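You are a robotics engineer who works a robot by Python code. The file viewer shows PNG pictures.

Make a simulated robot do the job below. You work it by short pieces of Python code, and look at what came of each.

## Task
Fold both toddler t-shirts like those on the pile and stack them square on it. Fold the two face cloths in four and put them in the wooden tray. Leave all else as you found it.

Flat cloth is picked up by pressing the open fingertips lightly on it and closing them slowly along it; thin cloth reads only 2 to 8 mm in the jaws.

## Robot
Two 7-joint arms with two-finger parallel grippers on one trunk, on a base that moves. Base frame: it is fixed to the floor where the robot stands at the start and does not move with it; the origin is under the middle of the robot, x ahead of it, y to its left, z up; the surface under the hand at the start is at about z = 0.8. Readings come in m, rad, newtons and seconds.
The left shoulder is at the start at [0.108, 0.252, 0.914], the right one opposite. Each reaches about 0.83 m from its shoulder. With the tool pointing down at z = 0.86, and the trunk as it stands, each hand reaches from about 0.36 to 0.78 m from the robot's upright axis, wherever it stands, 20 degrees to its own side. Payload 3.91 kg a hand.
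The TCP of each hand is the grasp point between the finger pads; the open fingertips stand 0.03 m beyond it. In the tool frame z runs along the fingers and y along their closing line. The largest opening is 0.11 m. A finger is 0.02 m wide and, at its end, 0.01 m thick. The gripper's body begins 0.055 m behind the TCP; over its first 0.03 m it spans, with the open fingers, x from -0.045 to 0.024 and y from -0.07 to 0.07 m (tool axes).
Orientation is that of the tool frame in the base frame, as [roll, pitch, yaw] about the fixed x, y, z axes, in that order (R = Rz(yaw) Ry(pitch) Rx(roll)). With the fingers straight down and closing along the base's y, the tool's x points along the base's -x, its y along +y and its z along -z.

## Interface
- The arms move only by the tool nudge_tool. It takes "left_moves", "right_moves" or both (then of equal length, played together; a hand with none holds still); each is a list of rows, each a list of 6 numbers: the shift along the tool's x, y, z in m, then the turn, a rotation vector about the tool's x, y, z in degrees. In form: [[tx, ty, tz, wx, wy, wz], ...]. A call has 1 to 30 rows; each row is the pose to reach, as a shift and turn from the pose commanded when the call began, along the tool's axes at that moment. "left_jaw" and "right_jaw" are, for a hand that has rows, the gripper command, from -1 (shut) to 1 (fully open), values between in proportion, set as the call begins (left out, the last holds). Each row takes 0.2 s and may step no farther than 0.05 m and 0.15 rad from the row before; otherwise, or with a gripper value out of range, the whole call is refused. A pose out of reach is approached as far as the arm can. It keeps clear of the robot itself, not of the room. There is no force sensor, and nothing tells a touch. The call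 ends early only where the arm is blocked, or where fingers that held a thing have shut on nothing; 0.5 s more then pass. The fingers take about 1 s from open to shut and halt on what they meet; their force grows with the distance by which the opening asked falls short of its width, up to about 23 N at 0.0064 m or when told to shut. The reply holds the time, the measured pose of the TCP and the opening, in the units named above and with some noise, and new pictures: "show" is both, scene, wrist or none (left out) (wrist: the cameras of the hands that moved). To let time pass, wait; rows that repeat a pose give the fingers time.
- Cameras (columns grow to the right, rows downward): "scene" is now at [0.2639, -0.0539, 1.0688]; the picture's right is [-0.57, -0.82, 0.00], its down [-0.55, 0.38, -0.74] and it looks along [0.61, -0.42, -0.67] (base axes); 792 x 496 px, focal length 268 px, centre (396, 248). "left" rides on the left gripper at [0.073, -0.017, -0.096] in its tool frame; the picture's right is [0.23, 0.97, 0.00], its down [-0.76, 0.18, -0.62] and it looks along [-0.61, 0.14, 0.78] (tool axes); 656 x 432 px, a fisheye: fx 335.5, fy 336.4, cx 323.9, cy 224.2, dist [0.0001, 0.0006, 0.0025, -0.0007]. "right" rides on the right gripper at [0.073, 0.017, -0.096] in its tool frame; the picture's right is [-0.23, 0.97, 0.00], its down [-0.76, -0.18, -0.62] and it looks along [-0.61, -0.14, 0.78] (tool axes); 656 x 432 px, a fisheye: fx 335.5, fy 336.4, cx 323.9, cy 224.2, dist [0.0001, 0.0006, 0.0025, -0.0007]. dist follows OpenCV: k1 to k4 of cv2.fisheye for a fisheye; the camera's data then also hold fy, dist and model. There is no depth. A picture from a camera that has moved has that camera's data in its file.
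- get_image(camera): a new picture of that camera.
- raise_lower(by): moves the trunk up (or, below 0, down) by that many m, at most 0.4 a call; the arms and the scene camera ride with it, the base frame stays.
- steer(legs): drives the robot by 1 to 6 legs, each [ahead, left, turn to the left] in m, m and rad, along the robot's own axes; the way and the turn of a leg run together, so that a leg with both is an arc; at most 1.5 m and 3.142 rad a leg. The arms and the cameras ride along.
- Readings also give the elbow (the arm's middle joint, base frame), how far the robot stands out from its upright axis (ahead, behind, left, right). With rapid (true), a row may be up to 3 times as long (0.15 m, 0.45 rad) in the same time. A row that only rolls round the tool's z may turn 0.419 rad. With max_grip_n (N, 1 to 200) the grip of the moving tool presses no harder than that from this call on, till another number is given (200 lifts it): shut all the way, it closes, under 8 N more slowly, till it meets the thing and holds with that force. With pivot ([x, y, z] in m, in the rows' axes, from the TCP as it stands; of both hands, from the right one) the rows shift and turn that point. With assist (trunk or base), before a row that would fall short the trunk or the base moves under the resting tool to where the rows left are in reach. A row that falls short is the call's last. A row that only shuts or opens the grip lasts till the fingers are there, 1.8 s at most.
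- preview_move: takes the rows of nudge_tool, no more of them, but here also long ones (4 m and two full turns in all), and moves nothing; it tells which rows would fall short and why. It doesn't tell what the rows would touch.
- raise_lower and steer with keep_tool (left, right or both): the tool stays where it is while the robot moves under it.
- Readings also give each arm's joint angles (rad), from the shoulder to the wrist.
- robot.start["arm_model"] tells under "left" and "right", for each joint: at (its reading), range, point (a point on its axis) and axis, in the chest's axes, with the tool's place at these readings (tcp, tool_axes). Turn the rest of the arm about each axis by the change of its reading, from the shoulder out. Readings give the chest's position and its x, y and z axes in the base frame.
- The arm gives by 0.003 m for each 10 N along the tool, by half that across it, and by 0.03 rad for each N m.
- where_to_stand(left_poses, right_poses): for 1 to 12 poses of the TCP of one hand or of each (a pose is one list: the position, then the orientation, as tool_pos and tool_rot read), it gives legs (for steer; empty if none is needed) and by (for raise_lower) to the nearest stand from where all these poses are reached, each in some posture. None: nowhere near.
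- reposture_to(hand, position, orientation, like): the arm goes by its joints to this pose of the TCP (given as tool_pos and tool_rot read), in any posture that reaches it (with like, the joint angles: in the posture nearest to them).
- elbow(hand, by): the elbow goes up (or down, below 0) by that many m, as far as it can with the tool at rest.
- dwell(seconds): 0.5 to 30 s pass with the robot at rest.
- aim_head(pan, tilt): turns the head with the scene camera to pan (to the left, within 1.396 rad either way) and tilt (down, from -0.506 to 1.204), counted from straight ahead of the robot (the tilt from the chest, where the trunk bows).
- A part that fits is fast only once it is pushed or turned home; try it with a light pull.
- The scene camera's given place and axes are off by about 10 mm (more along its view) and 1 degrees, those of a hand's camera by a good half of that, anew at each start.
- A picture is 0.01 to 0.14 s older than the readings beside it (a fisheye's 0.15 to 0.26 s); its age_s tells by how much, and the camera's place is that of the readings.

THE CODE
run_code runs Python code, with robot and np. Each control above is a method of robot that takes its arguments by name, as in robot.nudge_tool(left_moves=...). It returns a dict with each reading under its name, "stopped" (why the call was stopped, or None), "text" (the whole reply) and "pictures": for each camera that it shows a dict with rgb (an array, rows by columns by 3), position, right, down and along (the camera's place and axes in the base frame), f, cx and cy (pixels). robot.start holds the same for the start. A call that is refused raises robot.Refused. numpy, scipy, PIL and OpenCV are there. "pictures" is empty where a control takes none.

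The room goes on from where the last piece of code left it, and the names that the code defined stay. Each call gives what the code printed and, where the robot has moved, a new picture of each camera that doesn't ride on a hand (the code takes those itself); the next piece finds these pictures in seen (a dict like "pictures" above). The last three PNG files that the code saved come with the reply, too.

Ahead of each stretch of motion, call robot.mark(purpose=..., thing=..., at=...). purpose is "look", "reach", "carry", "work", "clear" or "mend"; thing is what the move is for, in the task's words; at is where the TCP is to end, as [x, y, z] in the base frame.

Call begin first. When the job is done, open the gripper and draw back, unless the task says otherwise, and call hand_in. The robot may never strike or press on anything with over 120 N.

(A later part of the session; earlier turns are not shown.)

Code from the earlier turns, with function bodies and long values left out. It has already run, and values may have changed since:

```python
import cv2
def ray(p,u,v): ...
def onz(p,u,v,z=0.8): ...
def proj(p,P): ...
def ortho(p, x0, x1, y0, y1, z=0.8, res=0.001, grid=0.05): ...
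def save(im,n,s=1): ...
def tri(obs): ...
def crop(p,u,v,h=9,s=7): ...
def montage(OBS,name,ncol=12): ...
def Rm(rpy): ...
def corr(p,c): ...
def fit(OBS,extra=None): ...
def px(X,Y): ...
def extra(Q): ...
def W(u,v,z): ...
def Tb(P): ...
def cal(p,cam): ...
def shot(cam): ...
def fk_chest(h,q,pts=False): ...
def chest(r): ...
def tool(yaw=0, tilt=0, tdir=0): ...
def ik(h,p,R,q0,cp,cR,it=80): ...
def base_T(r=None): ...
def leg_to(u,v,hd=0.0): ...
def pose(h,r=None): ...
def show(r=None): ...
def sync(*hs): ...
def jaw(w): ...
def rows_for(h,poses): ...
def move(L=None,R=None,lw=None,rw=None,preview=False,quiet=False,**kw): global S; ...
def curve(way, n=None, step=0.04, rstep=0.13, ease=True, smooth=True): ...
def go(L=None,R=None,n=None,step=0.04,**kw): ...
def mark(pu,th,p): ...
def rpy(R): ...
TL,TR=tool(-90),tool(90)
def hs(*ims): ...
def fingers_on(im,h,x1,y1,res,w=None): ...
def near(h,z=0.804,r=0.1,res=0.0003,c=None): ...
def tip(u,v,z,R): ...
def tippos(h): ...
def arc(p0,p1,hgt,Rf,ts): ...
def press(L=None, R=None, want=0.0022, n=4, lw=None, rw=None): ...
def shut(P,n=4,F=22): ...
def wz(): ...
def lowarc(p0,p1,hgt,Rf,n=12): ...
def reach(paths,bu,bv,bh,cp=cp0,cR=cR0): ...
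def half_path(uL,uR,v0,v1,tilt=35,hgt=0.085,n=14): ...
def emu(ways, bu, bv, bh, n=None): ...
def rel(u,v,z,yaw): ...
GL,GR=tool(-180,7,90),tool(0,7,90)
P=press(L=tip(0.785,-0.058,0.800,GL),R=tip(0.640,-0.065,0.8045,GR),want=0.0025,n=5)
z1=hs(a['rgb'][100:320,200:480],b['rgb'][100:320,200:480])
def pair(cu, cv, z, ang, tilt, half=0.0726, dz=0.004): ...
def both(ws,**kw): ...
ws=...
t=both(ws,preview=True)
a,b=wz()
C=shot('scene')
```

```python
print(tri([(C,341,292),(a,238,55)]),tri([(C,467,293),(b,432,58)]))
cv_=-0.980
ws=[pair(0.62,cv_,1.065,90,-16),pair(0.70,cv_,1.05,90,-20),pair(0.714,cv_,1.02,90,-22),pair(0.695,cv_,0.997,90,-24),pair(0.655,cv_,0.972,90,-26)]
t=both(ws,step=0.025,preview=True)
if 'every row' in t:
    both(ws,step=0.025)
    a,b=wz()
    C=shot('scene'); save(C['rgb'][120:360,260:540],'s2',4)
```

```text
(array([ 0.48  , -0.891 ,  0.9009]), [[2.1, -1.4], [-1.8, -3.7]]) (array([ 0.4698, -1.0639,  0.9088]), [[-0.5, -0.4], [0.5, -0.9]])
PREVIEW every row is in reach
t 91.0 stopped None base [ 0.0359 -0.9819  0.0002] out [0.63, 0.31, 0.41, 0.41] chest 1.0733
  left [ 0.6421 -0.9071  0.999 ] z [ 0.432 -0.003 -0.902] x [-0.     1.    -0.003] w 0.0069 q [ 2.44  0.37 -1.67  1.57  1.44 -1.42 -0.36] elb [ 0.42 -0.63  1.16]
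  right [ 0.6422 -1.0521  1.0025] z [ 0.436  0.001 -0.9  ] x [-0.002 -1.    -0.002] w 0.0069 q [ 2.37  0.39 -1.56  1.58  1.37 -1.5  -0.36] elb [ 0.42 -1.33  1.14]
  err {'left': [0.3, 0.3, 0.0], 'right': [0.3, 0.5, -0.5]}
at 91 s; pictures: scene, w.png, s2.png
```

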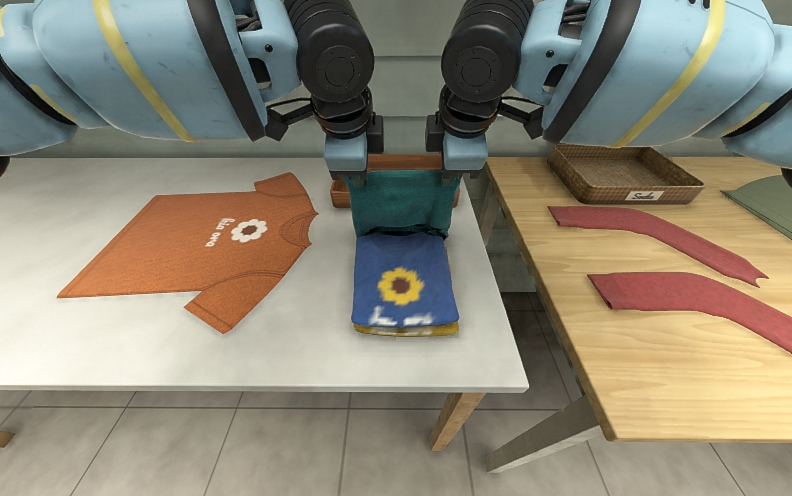

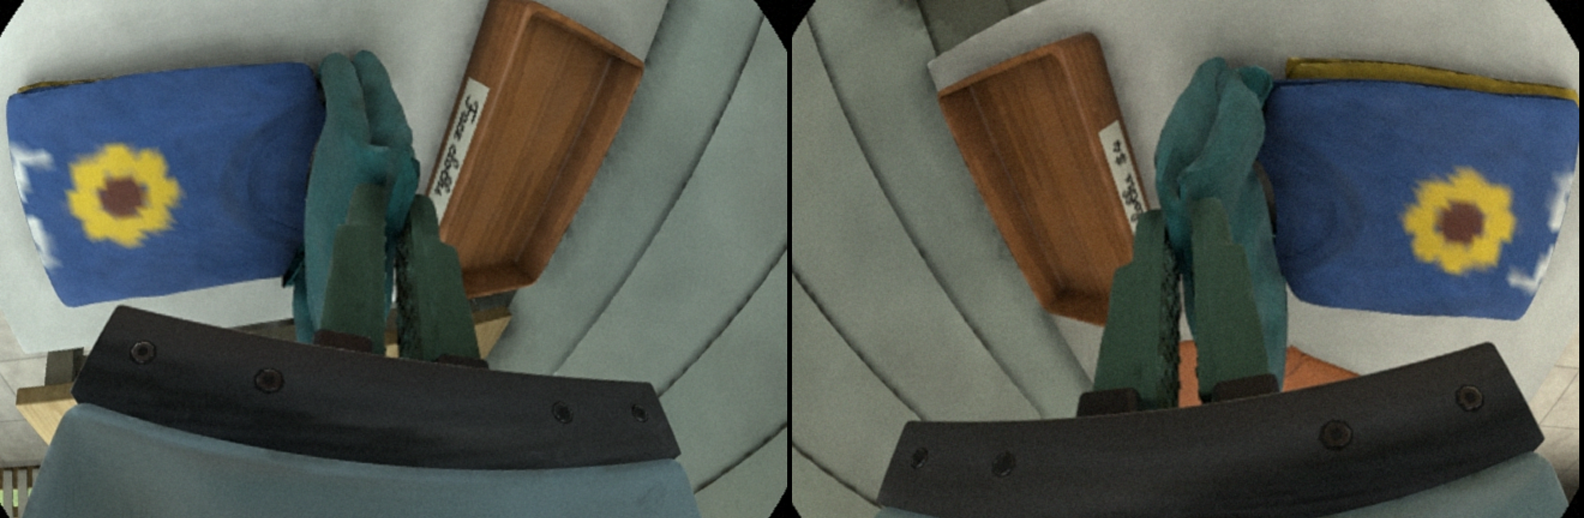

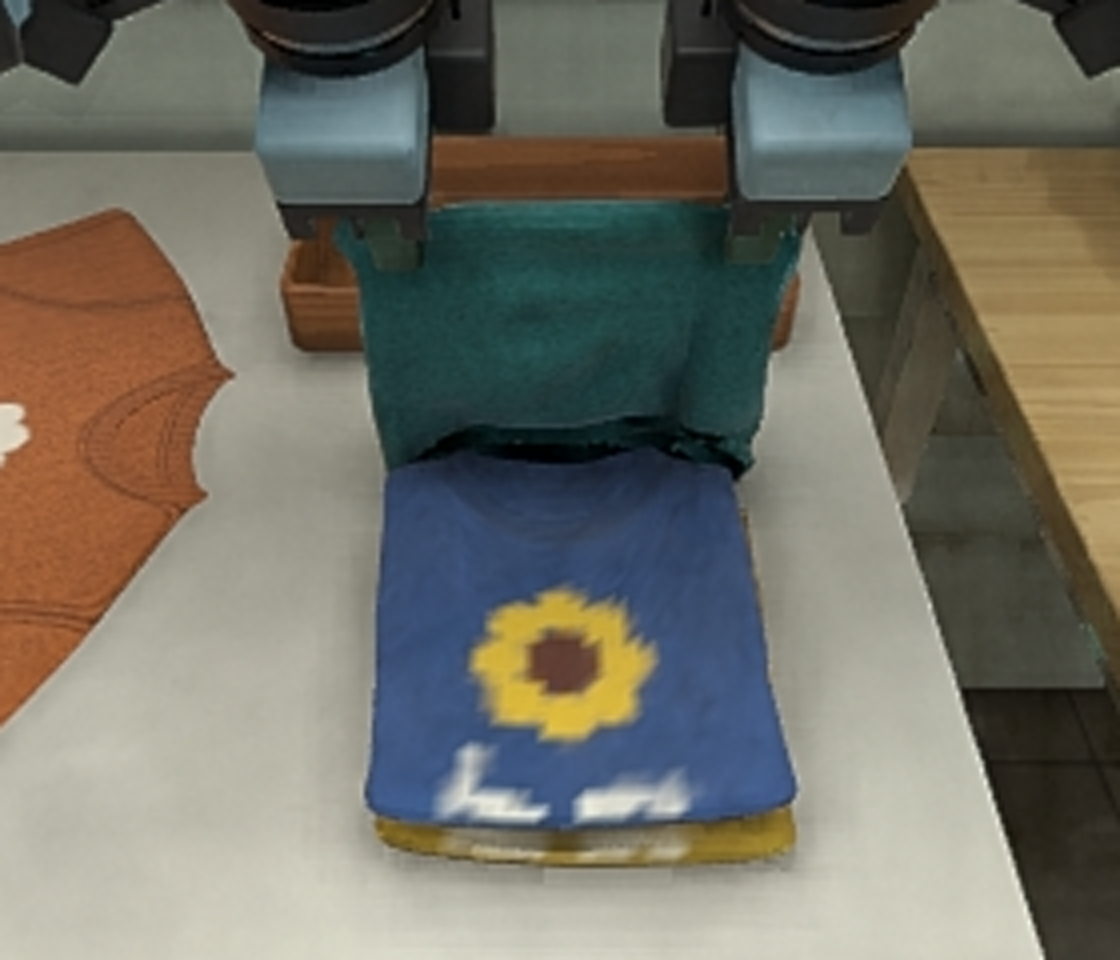

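```python
ws=[pair(0.61,cv_,0.952,90,-29),pair(0.565,cv_,0.918,90,-32)]
both(ws,step=0.022)
a,b=wz()
C=shot('scene'); save(C['rgb'][120:360,260:540],'s2',4)
```

```text
t 93.0 stopped None base [ 0.0359 -0.982   0.0002] out [0.54, 0.31, 0.44, 0.44] chest 1.0741
  left [ 0.5494 -0.9079  0.9437] z [ 0.528 -0.001 -0.849] x [0.004 1.    0.001] w 0.0069 q [ 2.43  0.46 -1.75  2.05  1.22 -1.42  0.06] elb [ 0.41 -0.6   1.15]
  right [ 0.5492 -1.0524  0.9473] z [ 0.53   0.001 -0.848] x [-0.002 -1.    -0.002] w 0.0069 q [ 2.32  0.49 -1.63  2.06  1.18 -1.52  0.02] elb [ 0.42 -1.36  1.12]
  err {'left': [0.3, -0.5, 0.3], 'right': [0.1, 0.2, -0.1]}
at 93 s; pictures: scene, w.png, s2.png
```

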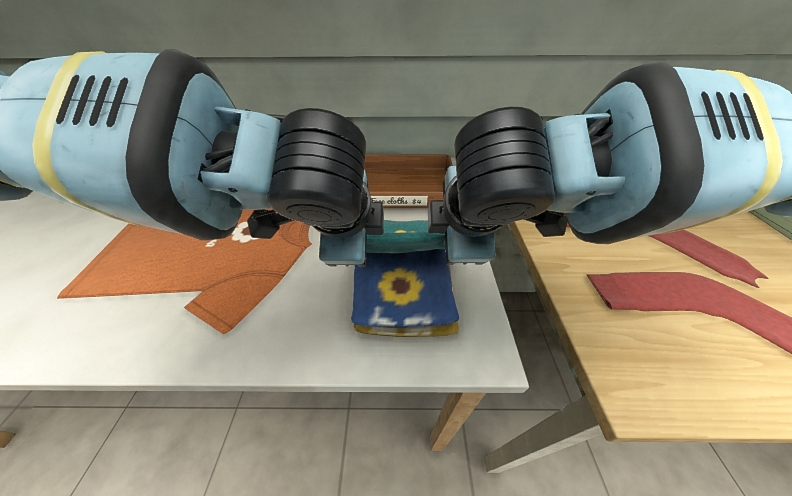

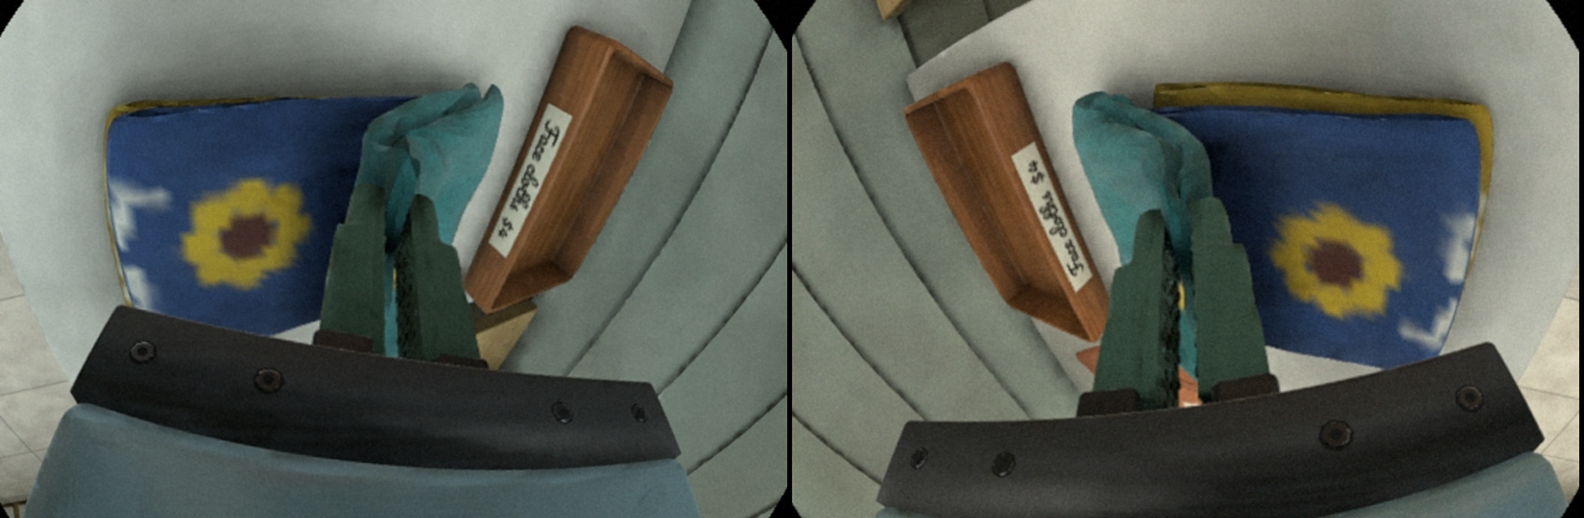

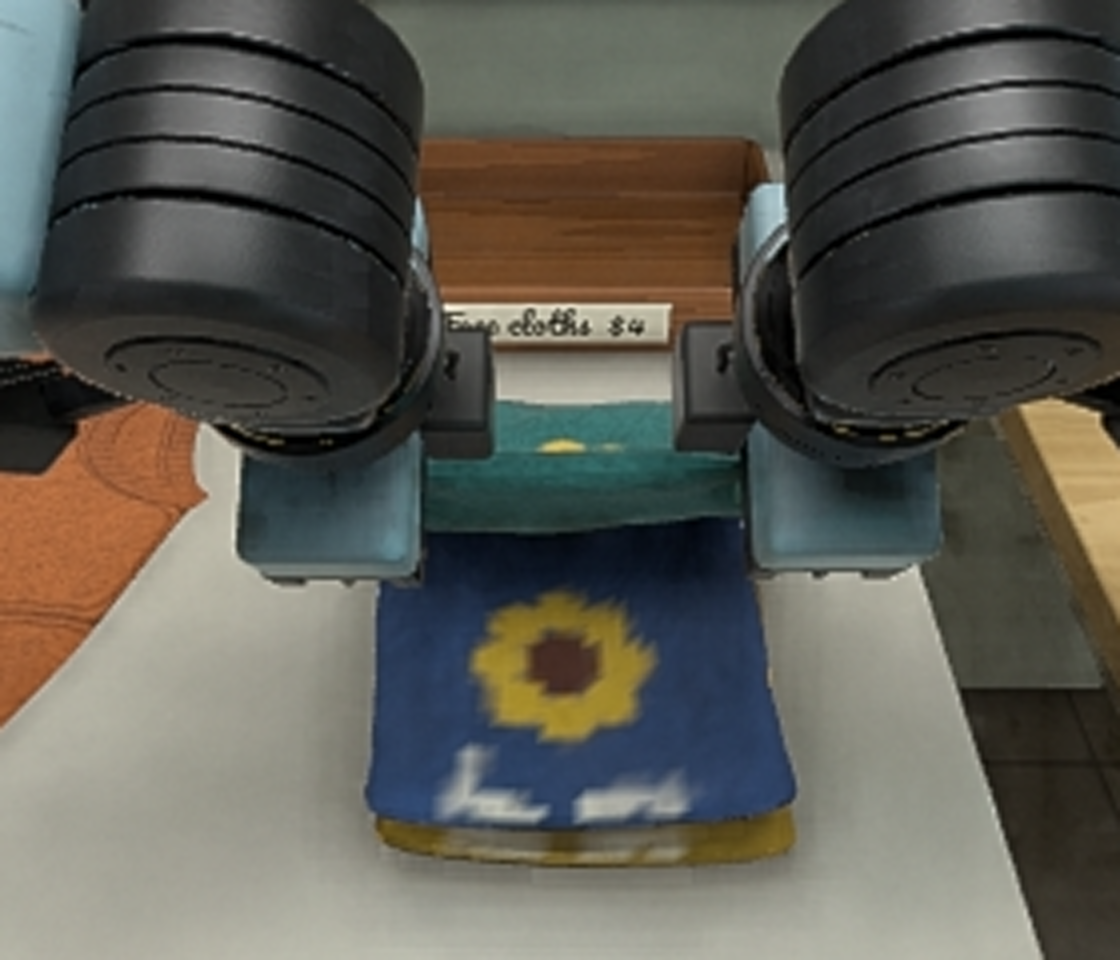

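```python
ws=[pair(0.525,cv_,0.882,90,-35),pair(0.494,cv_,0.849,90,-37)]
t=both(ws,step=0.022,preview=True)
if 'every row' in t:
    both(ws,step=0.022)
    a,b=wz()
    C=shot('scene'); save(C['rgb'][160:400,260:540],'s2',4)
    save(hs(*[ortho(c,0.40,0.74,-1.14,-0.82,z=0.842,res=0.00065,grid=0.02) for c in (C,a,b)]),'oc')
```

```text
PREVIEW every row is in reach
t 94.9 stopped None base [ 0.0359 -0.982   0.0002] out [0.47, 0.31, 0.43, 0.44] chest 1.0727
  left [ 0.4767 -0.9082  0.8745] z [ 0.607 -0.004 -0.795] x [-0.     1.    -0.005] w 0.0076 q [ 2.33  0.42 -1.88  2.33  0.92 -1.52  0.42] elb [ 0.42 -0.62  1.11]
  right [ 0.4767 -1.0519  0.8779] z [ 0.607  0.001 -0.795] x [-0.003 -1.    -0.003] w 0.0074 q [ 2.23  0.45 -1.78  2.33  0.9  -1.61  0.36] elb [ 0.43 -1.35  1.09]
  err {'left': [0.8, -0.8, 1.5], 'right': [0.7, 0.7, 0.9]}
at 97 s; pictures: scene, w.png, s2.png, oc.png
```

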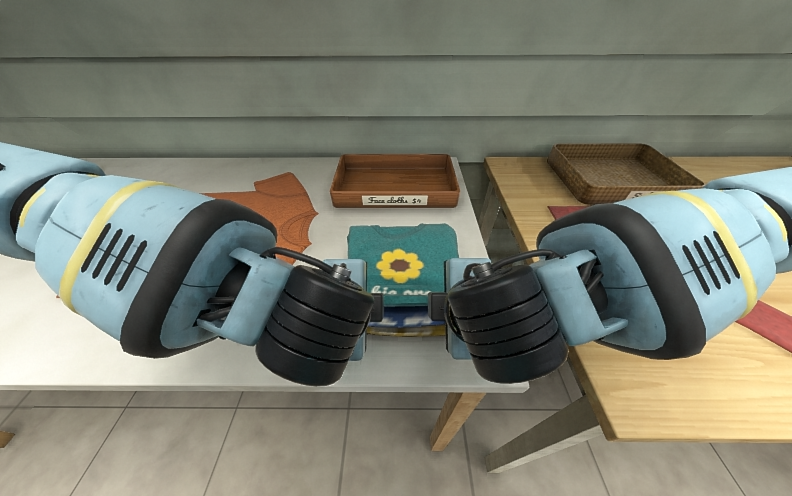

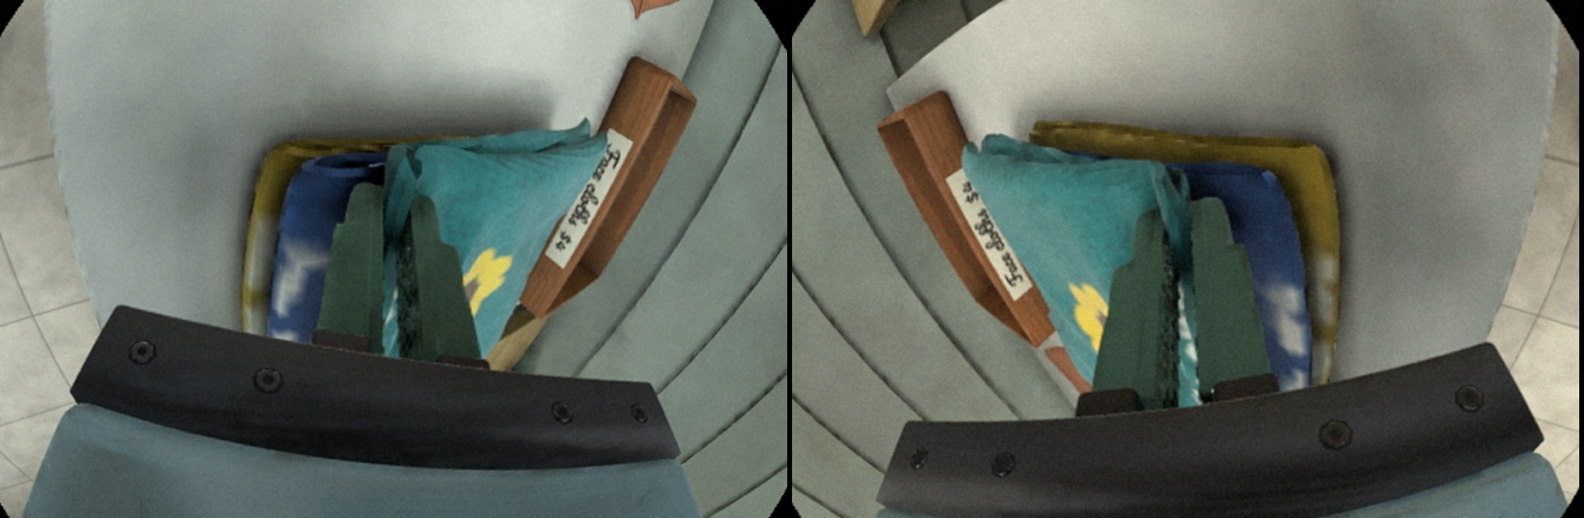

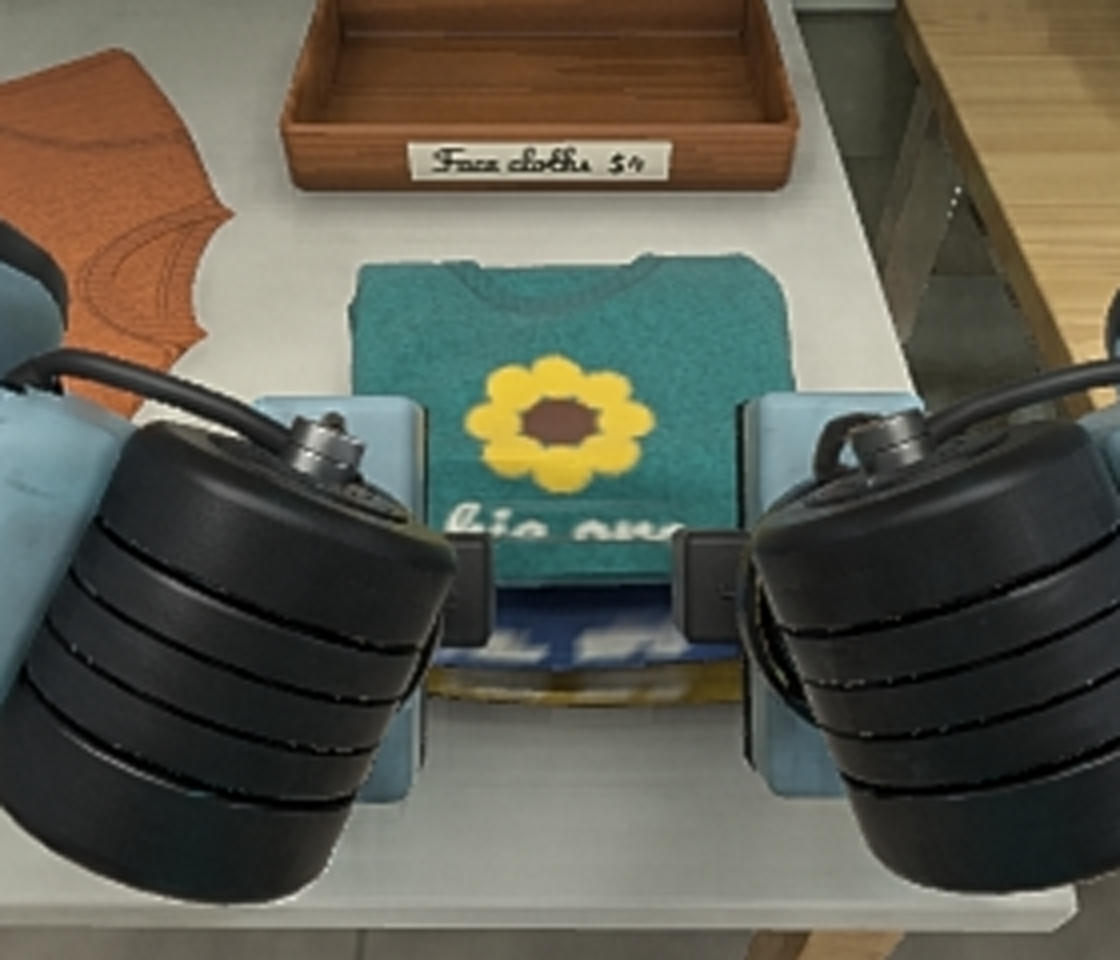

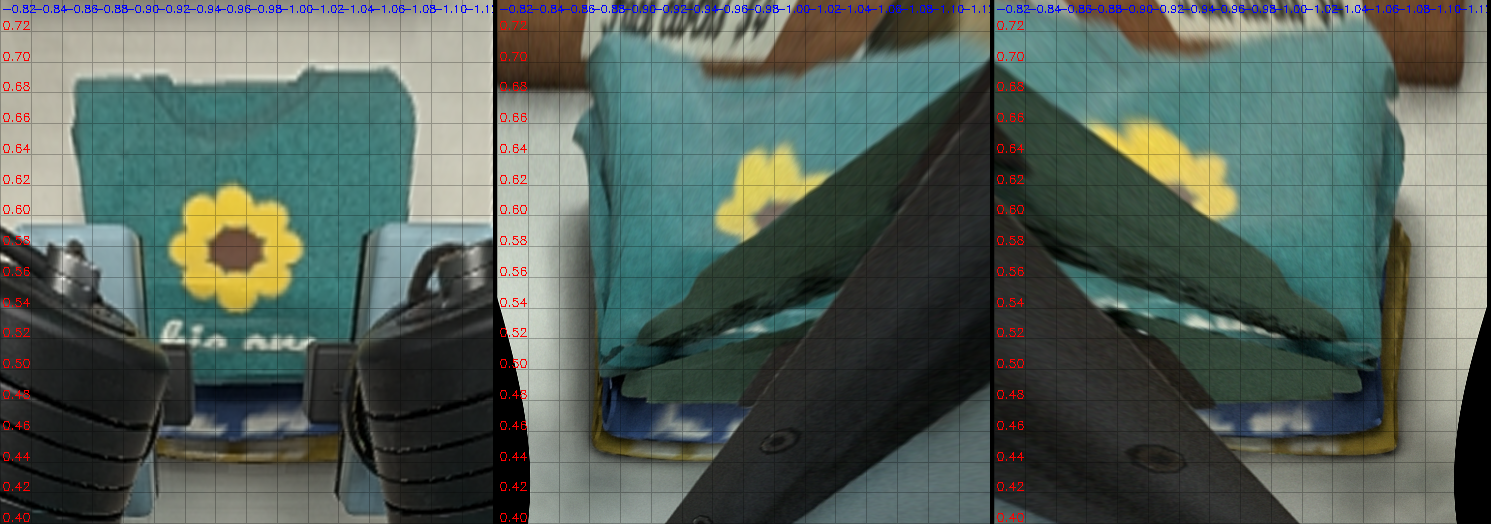

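```python
both([pair(0.484,cv_,0.853,90,-37),pair(0.473,cv_,0.851,90,-36)],n=3)
a,b=wz()
C=shot('scene'); save(C['rgb'][160:400,260:540],'s2',4)
save(hs(cv2.resize(a['rgb'][60:260,180:560],None,fx=2,fy=2,interpolation=cv2.INTER_CUBIC),cv2.resize(b['rgb'][60:260,100:480],None,fx=2,fy=2,interpolation=cv2.INTER_CUBIC)),'wz')
```

```text
t 97.8 stopped None base [ 0.0359 -0.982   0.0002] out [0.45, 0.31, 0.43, 0.43] chest 1.0747
  left [ 0.4556 -0.9079  0.8762] z [ 0.596 -0.006 -0.803] x [ 0.004  1.    -0.005] w 0.0074 q [ 2.33  0.4  -1.88  2.38  0.94 -1.55  0.47] elb [ 0.42 -0.62  1.12]
  right [ 0.4553 -1.0526  0.8798] z [ 0.589 -0.003 -0.808] x [ 0.    -1.     0.004] w 0.0071 q [ 2.22  0.44 -1.77  2.38  0.93 -1.65  0.4 ] elb [ 0.43 -1.34  1.09]
  err {'left': [0.2, -0.5, 0.9], 'right': [-0.1, 0.0, 0.5]}
at 98 s; pictures: scene, w.png, s2.png, wz.png
```

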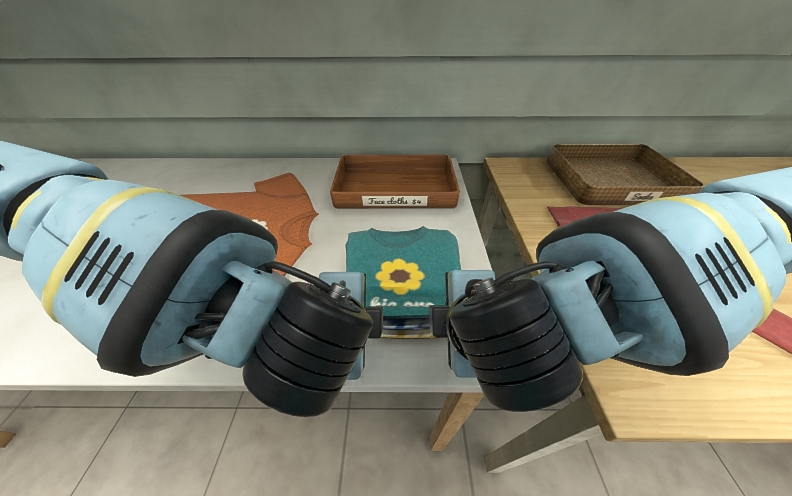

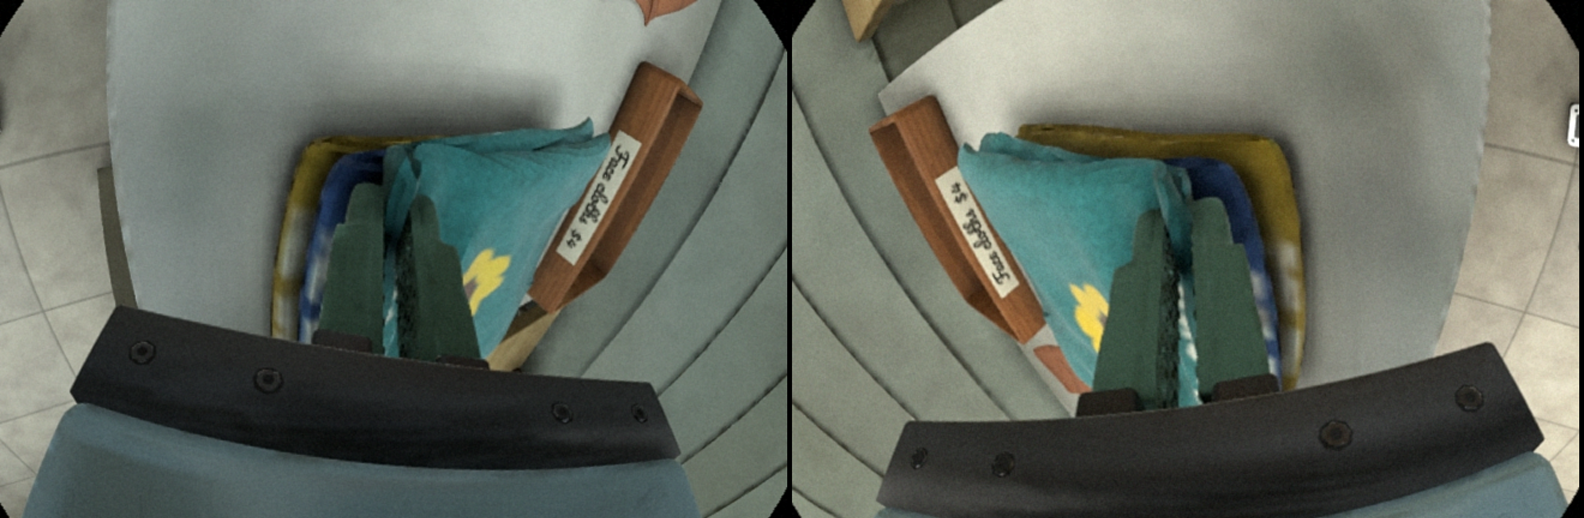

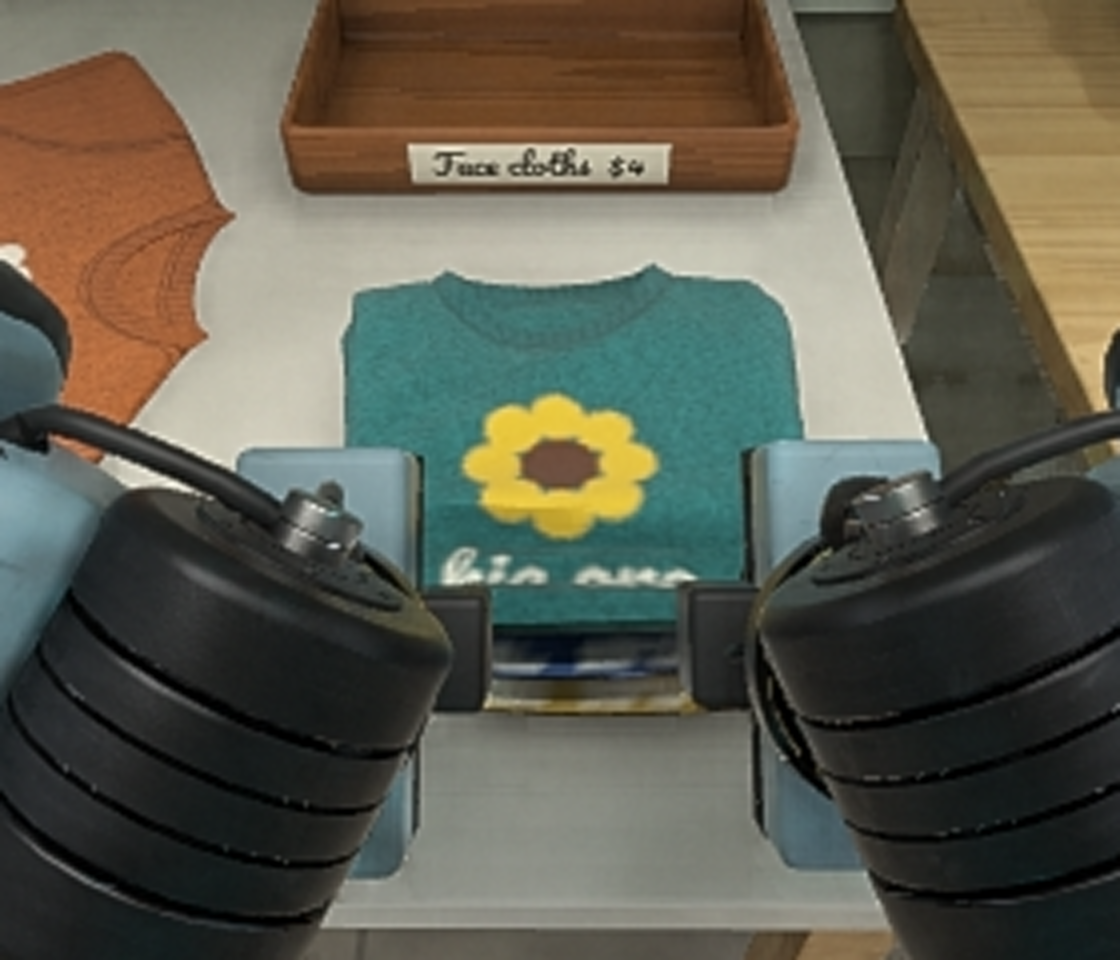

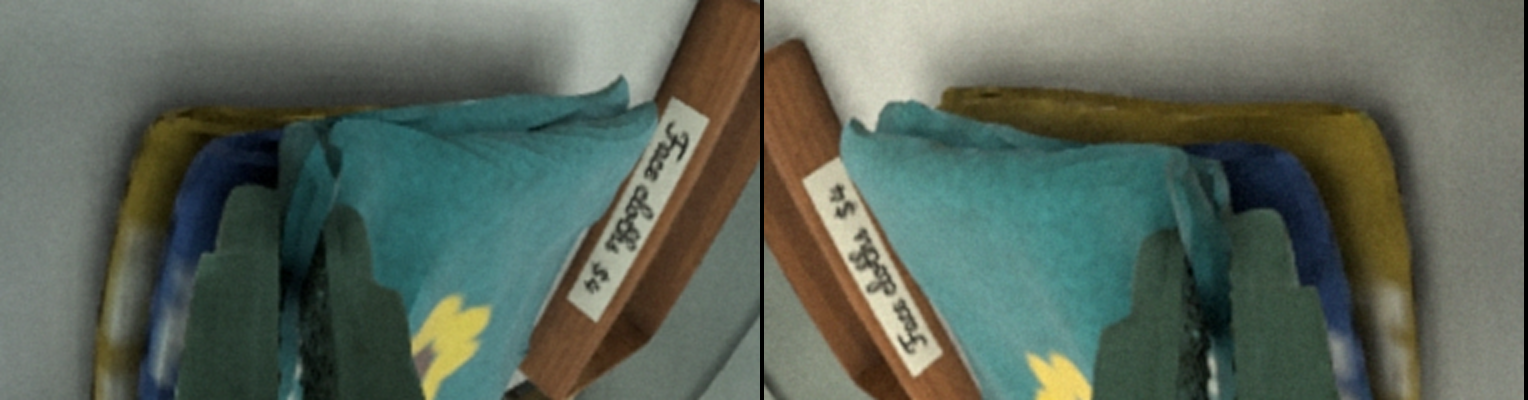

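```python
mark('clear','teal toddler t-shirt',(0.47,-0.90,0.99))
ws=[pair(0.471,cv_,0.854,90,-36),pair(0.466,cv_,0.857,90,-34),pair(0.456,cv_,0.860,90,-30),pair(0.444,cv_,0.868,90,-24),pair(0.438,cv_,0.89,90,-17,half=0.08),pair(0.445,cv_,0.92,90,-11,half=0.095),pair(0.465,cv_,0.945,90,-5,half=0.11),pair(0.49,cv_,0.96,90,0,half=0.12)]
t=move(L=[w[0] for w in ws],R=[w[1] for w in ws],preview=True)
if 'every row' in t:
    move(L=[w[0] for w in ws],R=[w[1] for w in ws],lw=0.044,rw=0.044)
    a,b=wz()
    C=shot('scene'); save(C['rgb'][160:400,260:540],'s2',4)
    save(hs(*[ortho(c,0.40,0.74,-1.14,-0.82,z=0.852,res=0.00065,grid=0.02) for c in (C,a,b)]),'oc')
```

```text
PREVIEW every row is in reach
t 100.5 stopped None base [ 0.0359 -0.982   0.0002] out [0.51, 0.31, 0.47, 0.48] chest 1.0734
  left [ 0.4909 -0.8607  0.9897] z [ 0.004 -0.005 -1.   ] x [-0.003  1.    -0.005] w 0.0444 q [ 2.43  0.58 -1.57  1.92  1.86 -1.64 -0.23] elb [ 0.39 -0.57  1.15]
  right [ 0.4902 -1.1002  0.994 ] z [ 0.002  0.002 -1.   ] x [ 0.001 -1.    -0.002] w 0.0442 q [ 2.34  0.59 -1.44  1.92  1.82 -1.74 -0.21] elb [ 0.4  -1.39  1.13]
  err {'left': [0.9, -0.7, -0.3], 'right': [0.2, -0.2, -0.0]}
at 101 s; pictures: scene, w.png, s2.png, oc.png
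```

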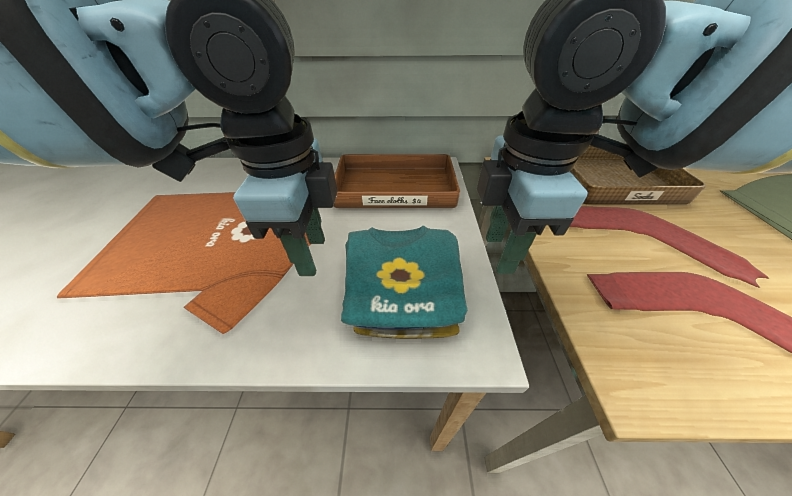

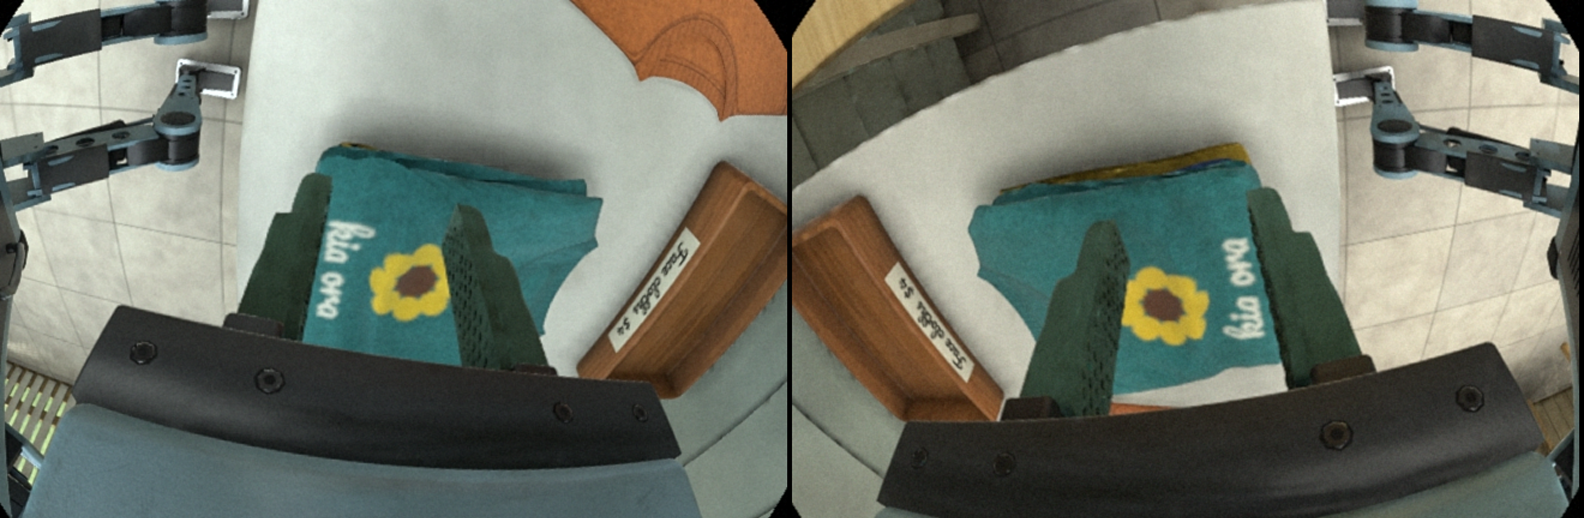

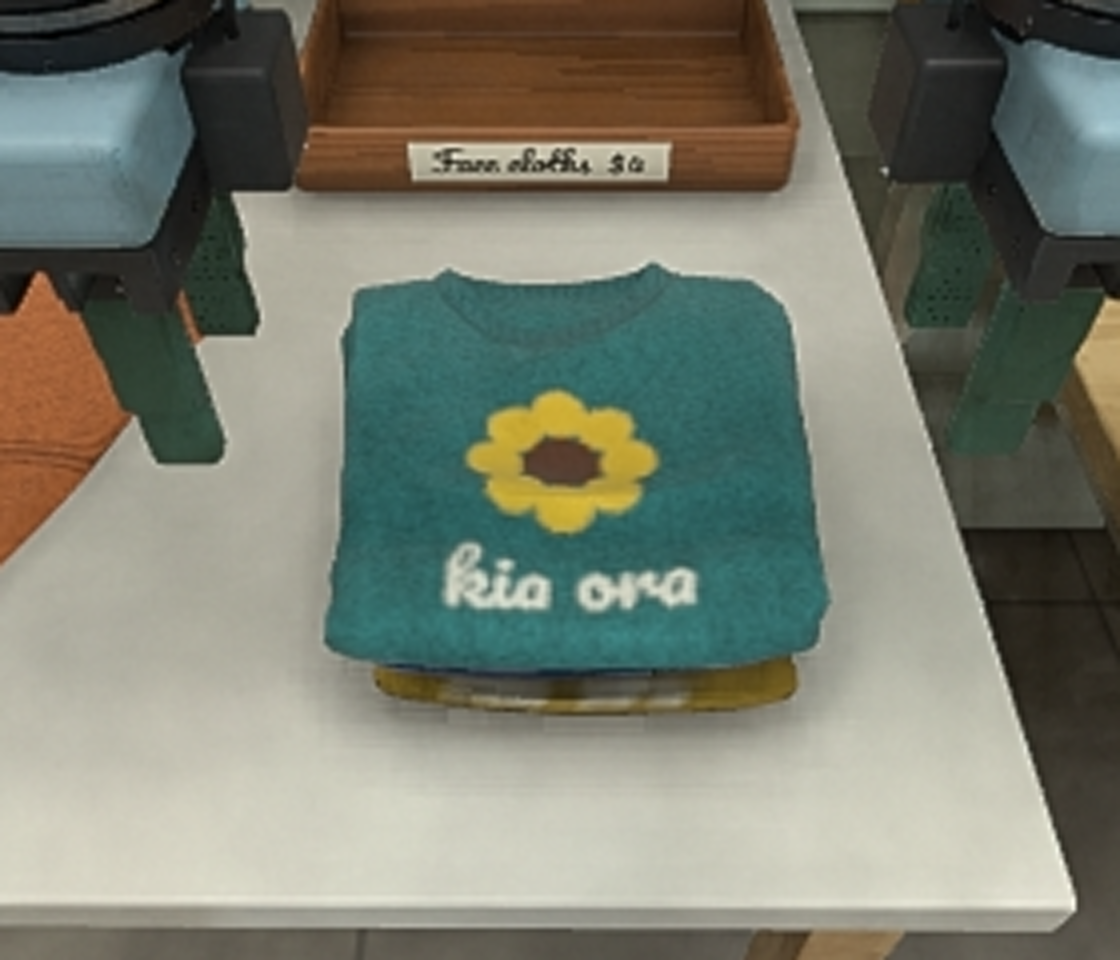

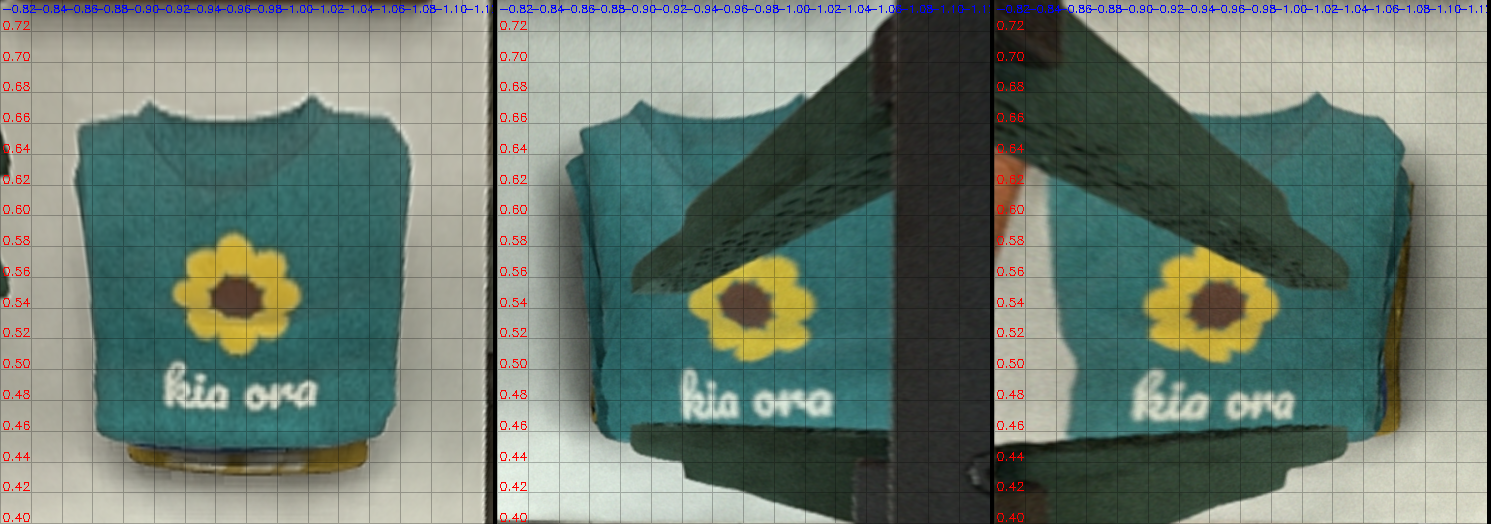

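```python
mark('work','teal toddler t-shirt',(0.61,-0.876,0.852))
up=0.612
LW=[tip(0.58,-0.846,0.89,TL),tip(up,-0.843,0.84,TL),tip(up,-0.846,0.821,TL)]
RW=[tip(0.58,-1.110,0.894,TR),tip(up,-1.112,0.844,TR),tip(up,-1.109,0.826,TR)]
go(L=LW,R=RW,lw=0.05,rw=0.05,quiet=True)
go(L=[tip(up,-0.876,0.821,TL)],R=[tip(up,-1.079,0.826,TR)],n=4)
a,b=wz()
C=shot('scene'); save(C['rgb'][160:400,260:540],'s2',4)
```

```text
  err {'left': [1.2, -0.1, -0.4], 'right': [0.8, 0.6, -0.1]}
t 104.1 stopped None base [ 0.0359 -0.982   0.0002] out [0.63, 0.31, 0.42, 0.42] chest 1.0736
  left [ 0.6134 -0.8744  0.8507] z [ 0.002  0.002 -1.   ] x [-0.008  1.     0.002] w 0.0506 q [ 2.18  0.39 -1.71  1.43  1.63 -1.46 -0.53] elb [ 0.43 -0.63  1.07]
  right [ 0.6122 -1.0814  0.8556] z [-0.004 -0.007 -1.   ] x [-0.005 -1.     0.007] w 0.0501 q [ 2.11  0.39 -1.59  1.43  1.56 -1.55 -0.52] elb [ 0.43 -1.33  1.06]
  err {'left': [1.4, 1.6, -0.3], 'right': [0.2, -2.4, -0.4]}
at 105 s; pictures: scene, w.png, s2.png
```

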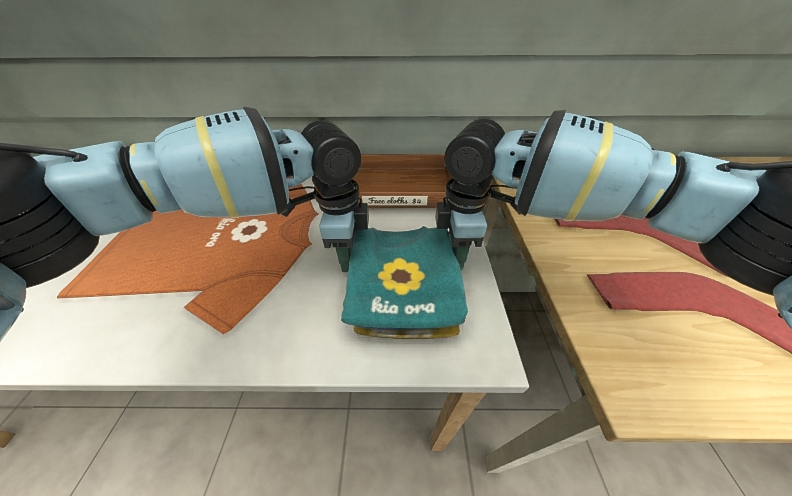

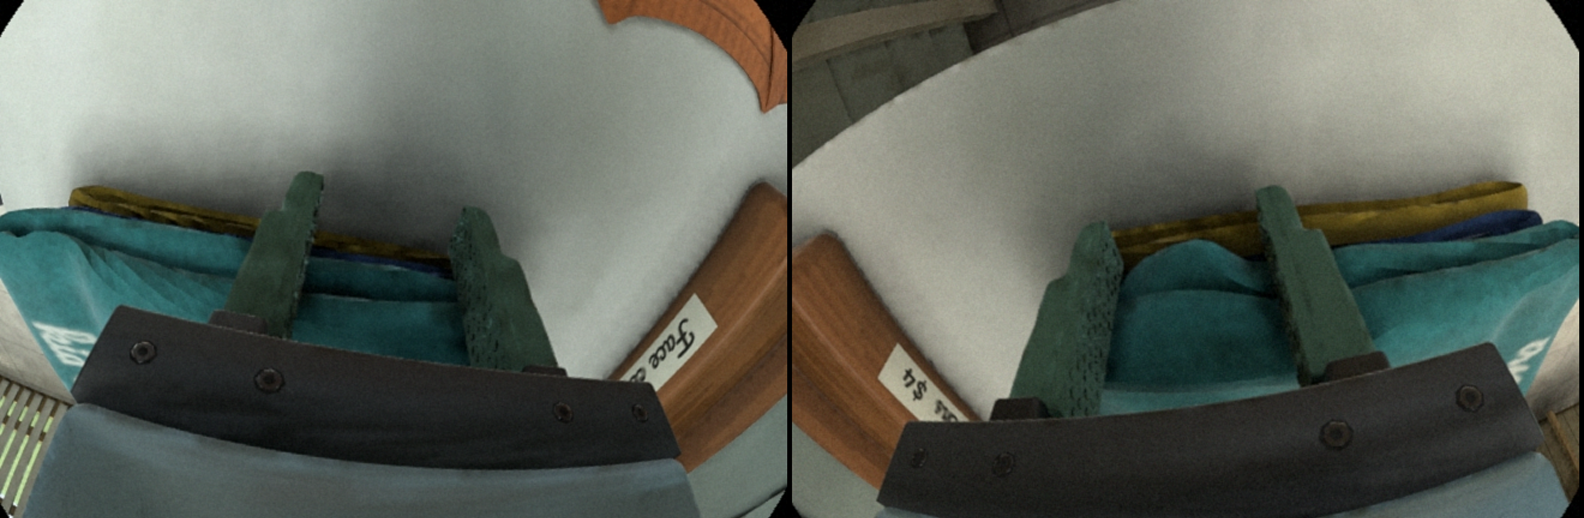

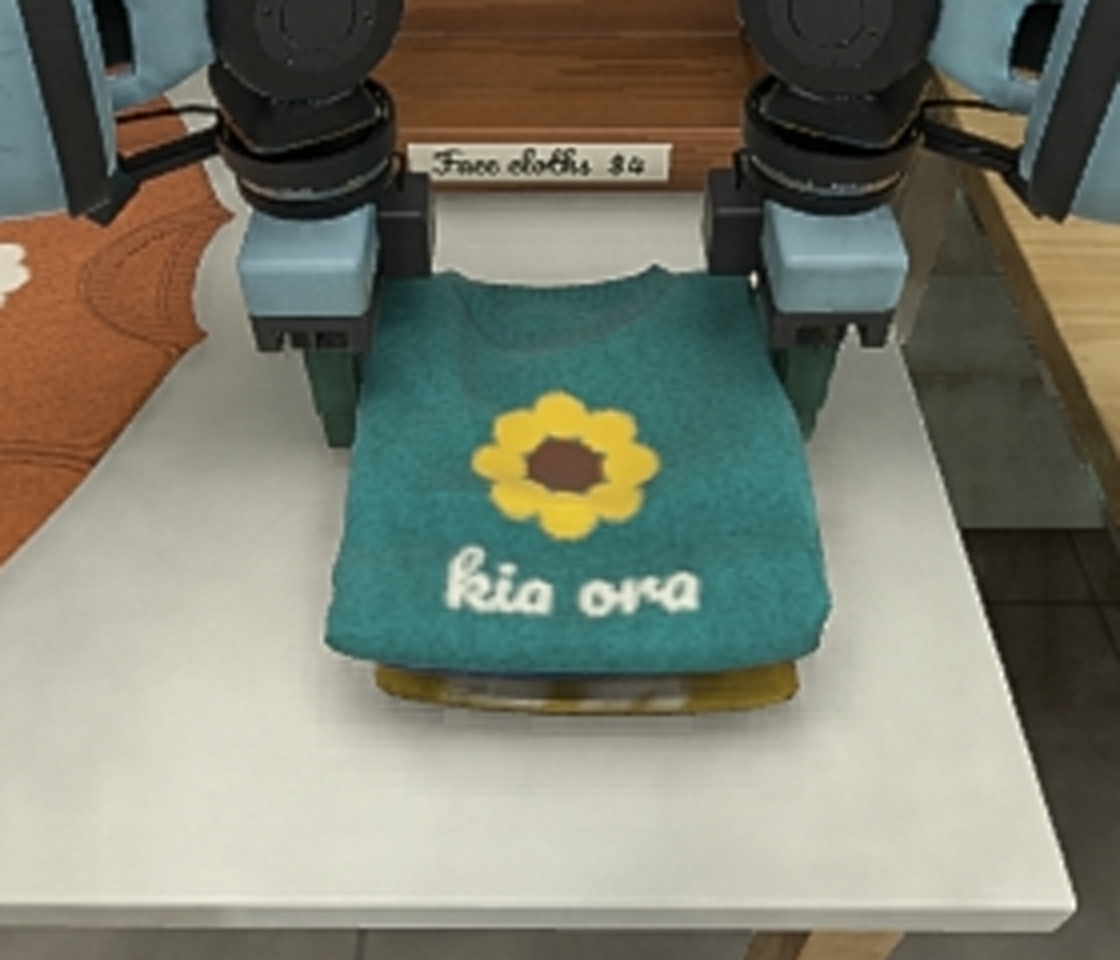

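```python
mark('clear','teal toddler t-shirt',(0.56,-0.84,0.99))
LW=[tip(up,-0.856,0.826,TL),tip(0.60,-0.842,0.87,TL),tip(0.53,-0.84,0.96,TL)]
RW=[tip(up,-1.099,0.831,TR),tip(0.60,-1.113,0.874,TR),tip(0.53,-1.11,0.964,TR)]
go(L=LW,R=RW,lw=0.05,rw=0.05,n=7)
a,b=wz()
C=shot('scene'); save(C['rgb'][160:400,260:540],'s2',4)
save(hs(*[ortho(c,0.40,0.74,-1.14,-0.82,z=0.852,res=0.00065,grid=0.02) for c in (C,a,b)]),'oc')
```

```text
t 106.5 stopped None base [ 0.0359 -0.982   0.0002] out [0.55, 0.31, 0.48, 0.47] chest 1.0728
  left [ 0.5307 -0.8404  0.9895] z [ 0.002 -0.005 -1.   ] x [-0.003  1.    -0.005] w 0.0504 q [ 2.42  0.59 -1.59  1.78  1.84 -1.65 -0.37] elb [ 0.39 -0.57  1.15]
  right [ 0.5297 -1.1105  0.9945] z [-0.001 -0.005 -1.   ] x [ 0.001 -1.     0.005] w 0.0501 q [ 2.33  0.57 -1.45  1.78  1.78 -1.76 -0.33] elb [ 0.4  -1.38  1.12]
  err {'left': [0.7, -0.4, -0.5], 'right': [-0.3, -0.5, 0.5]}
at 106 s; pictures: scene, w.png, s2.png, oc.png
```

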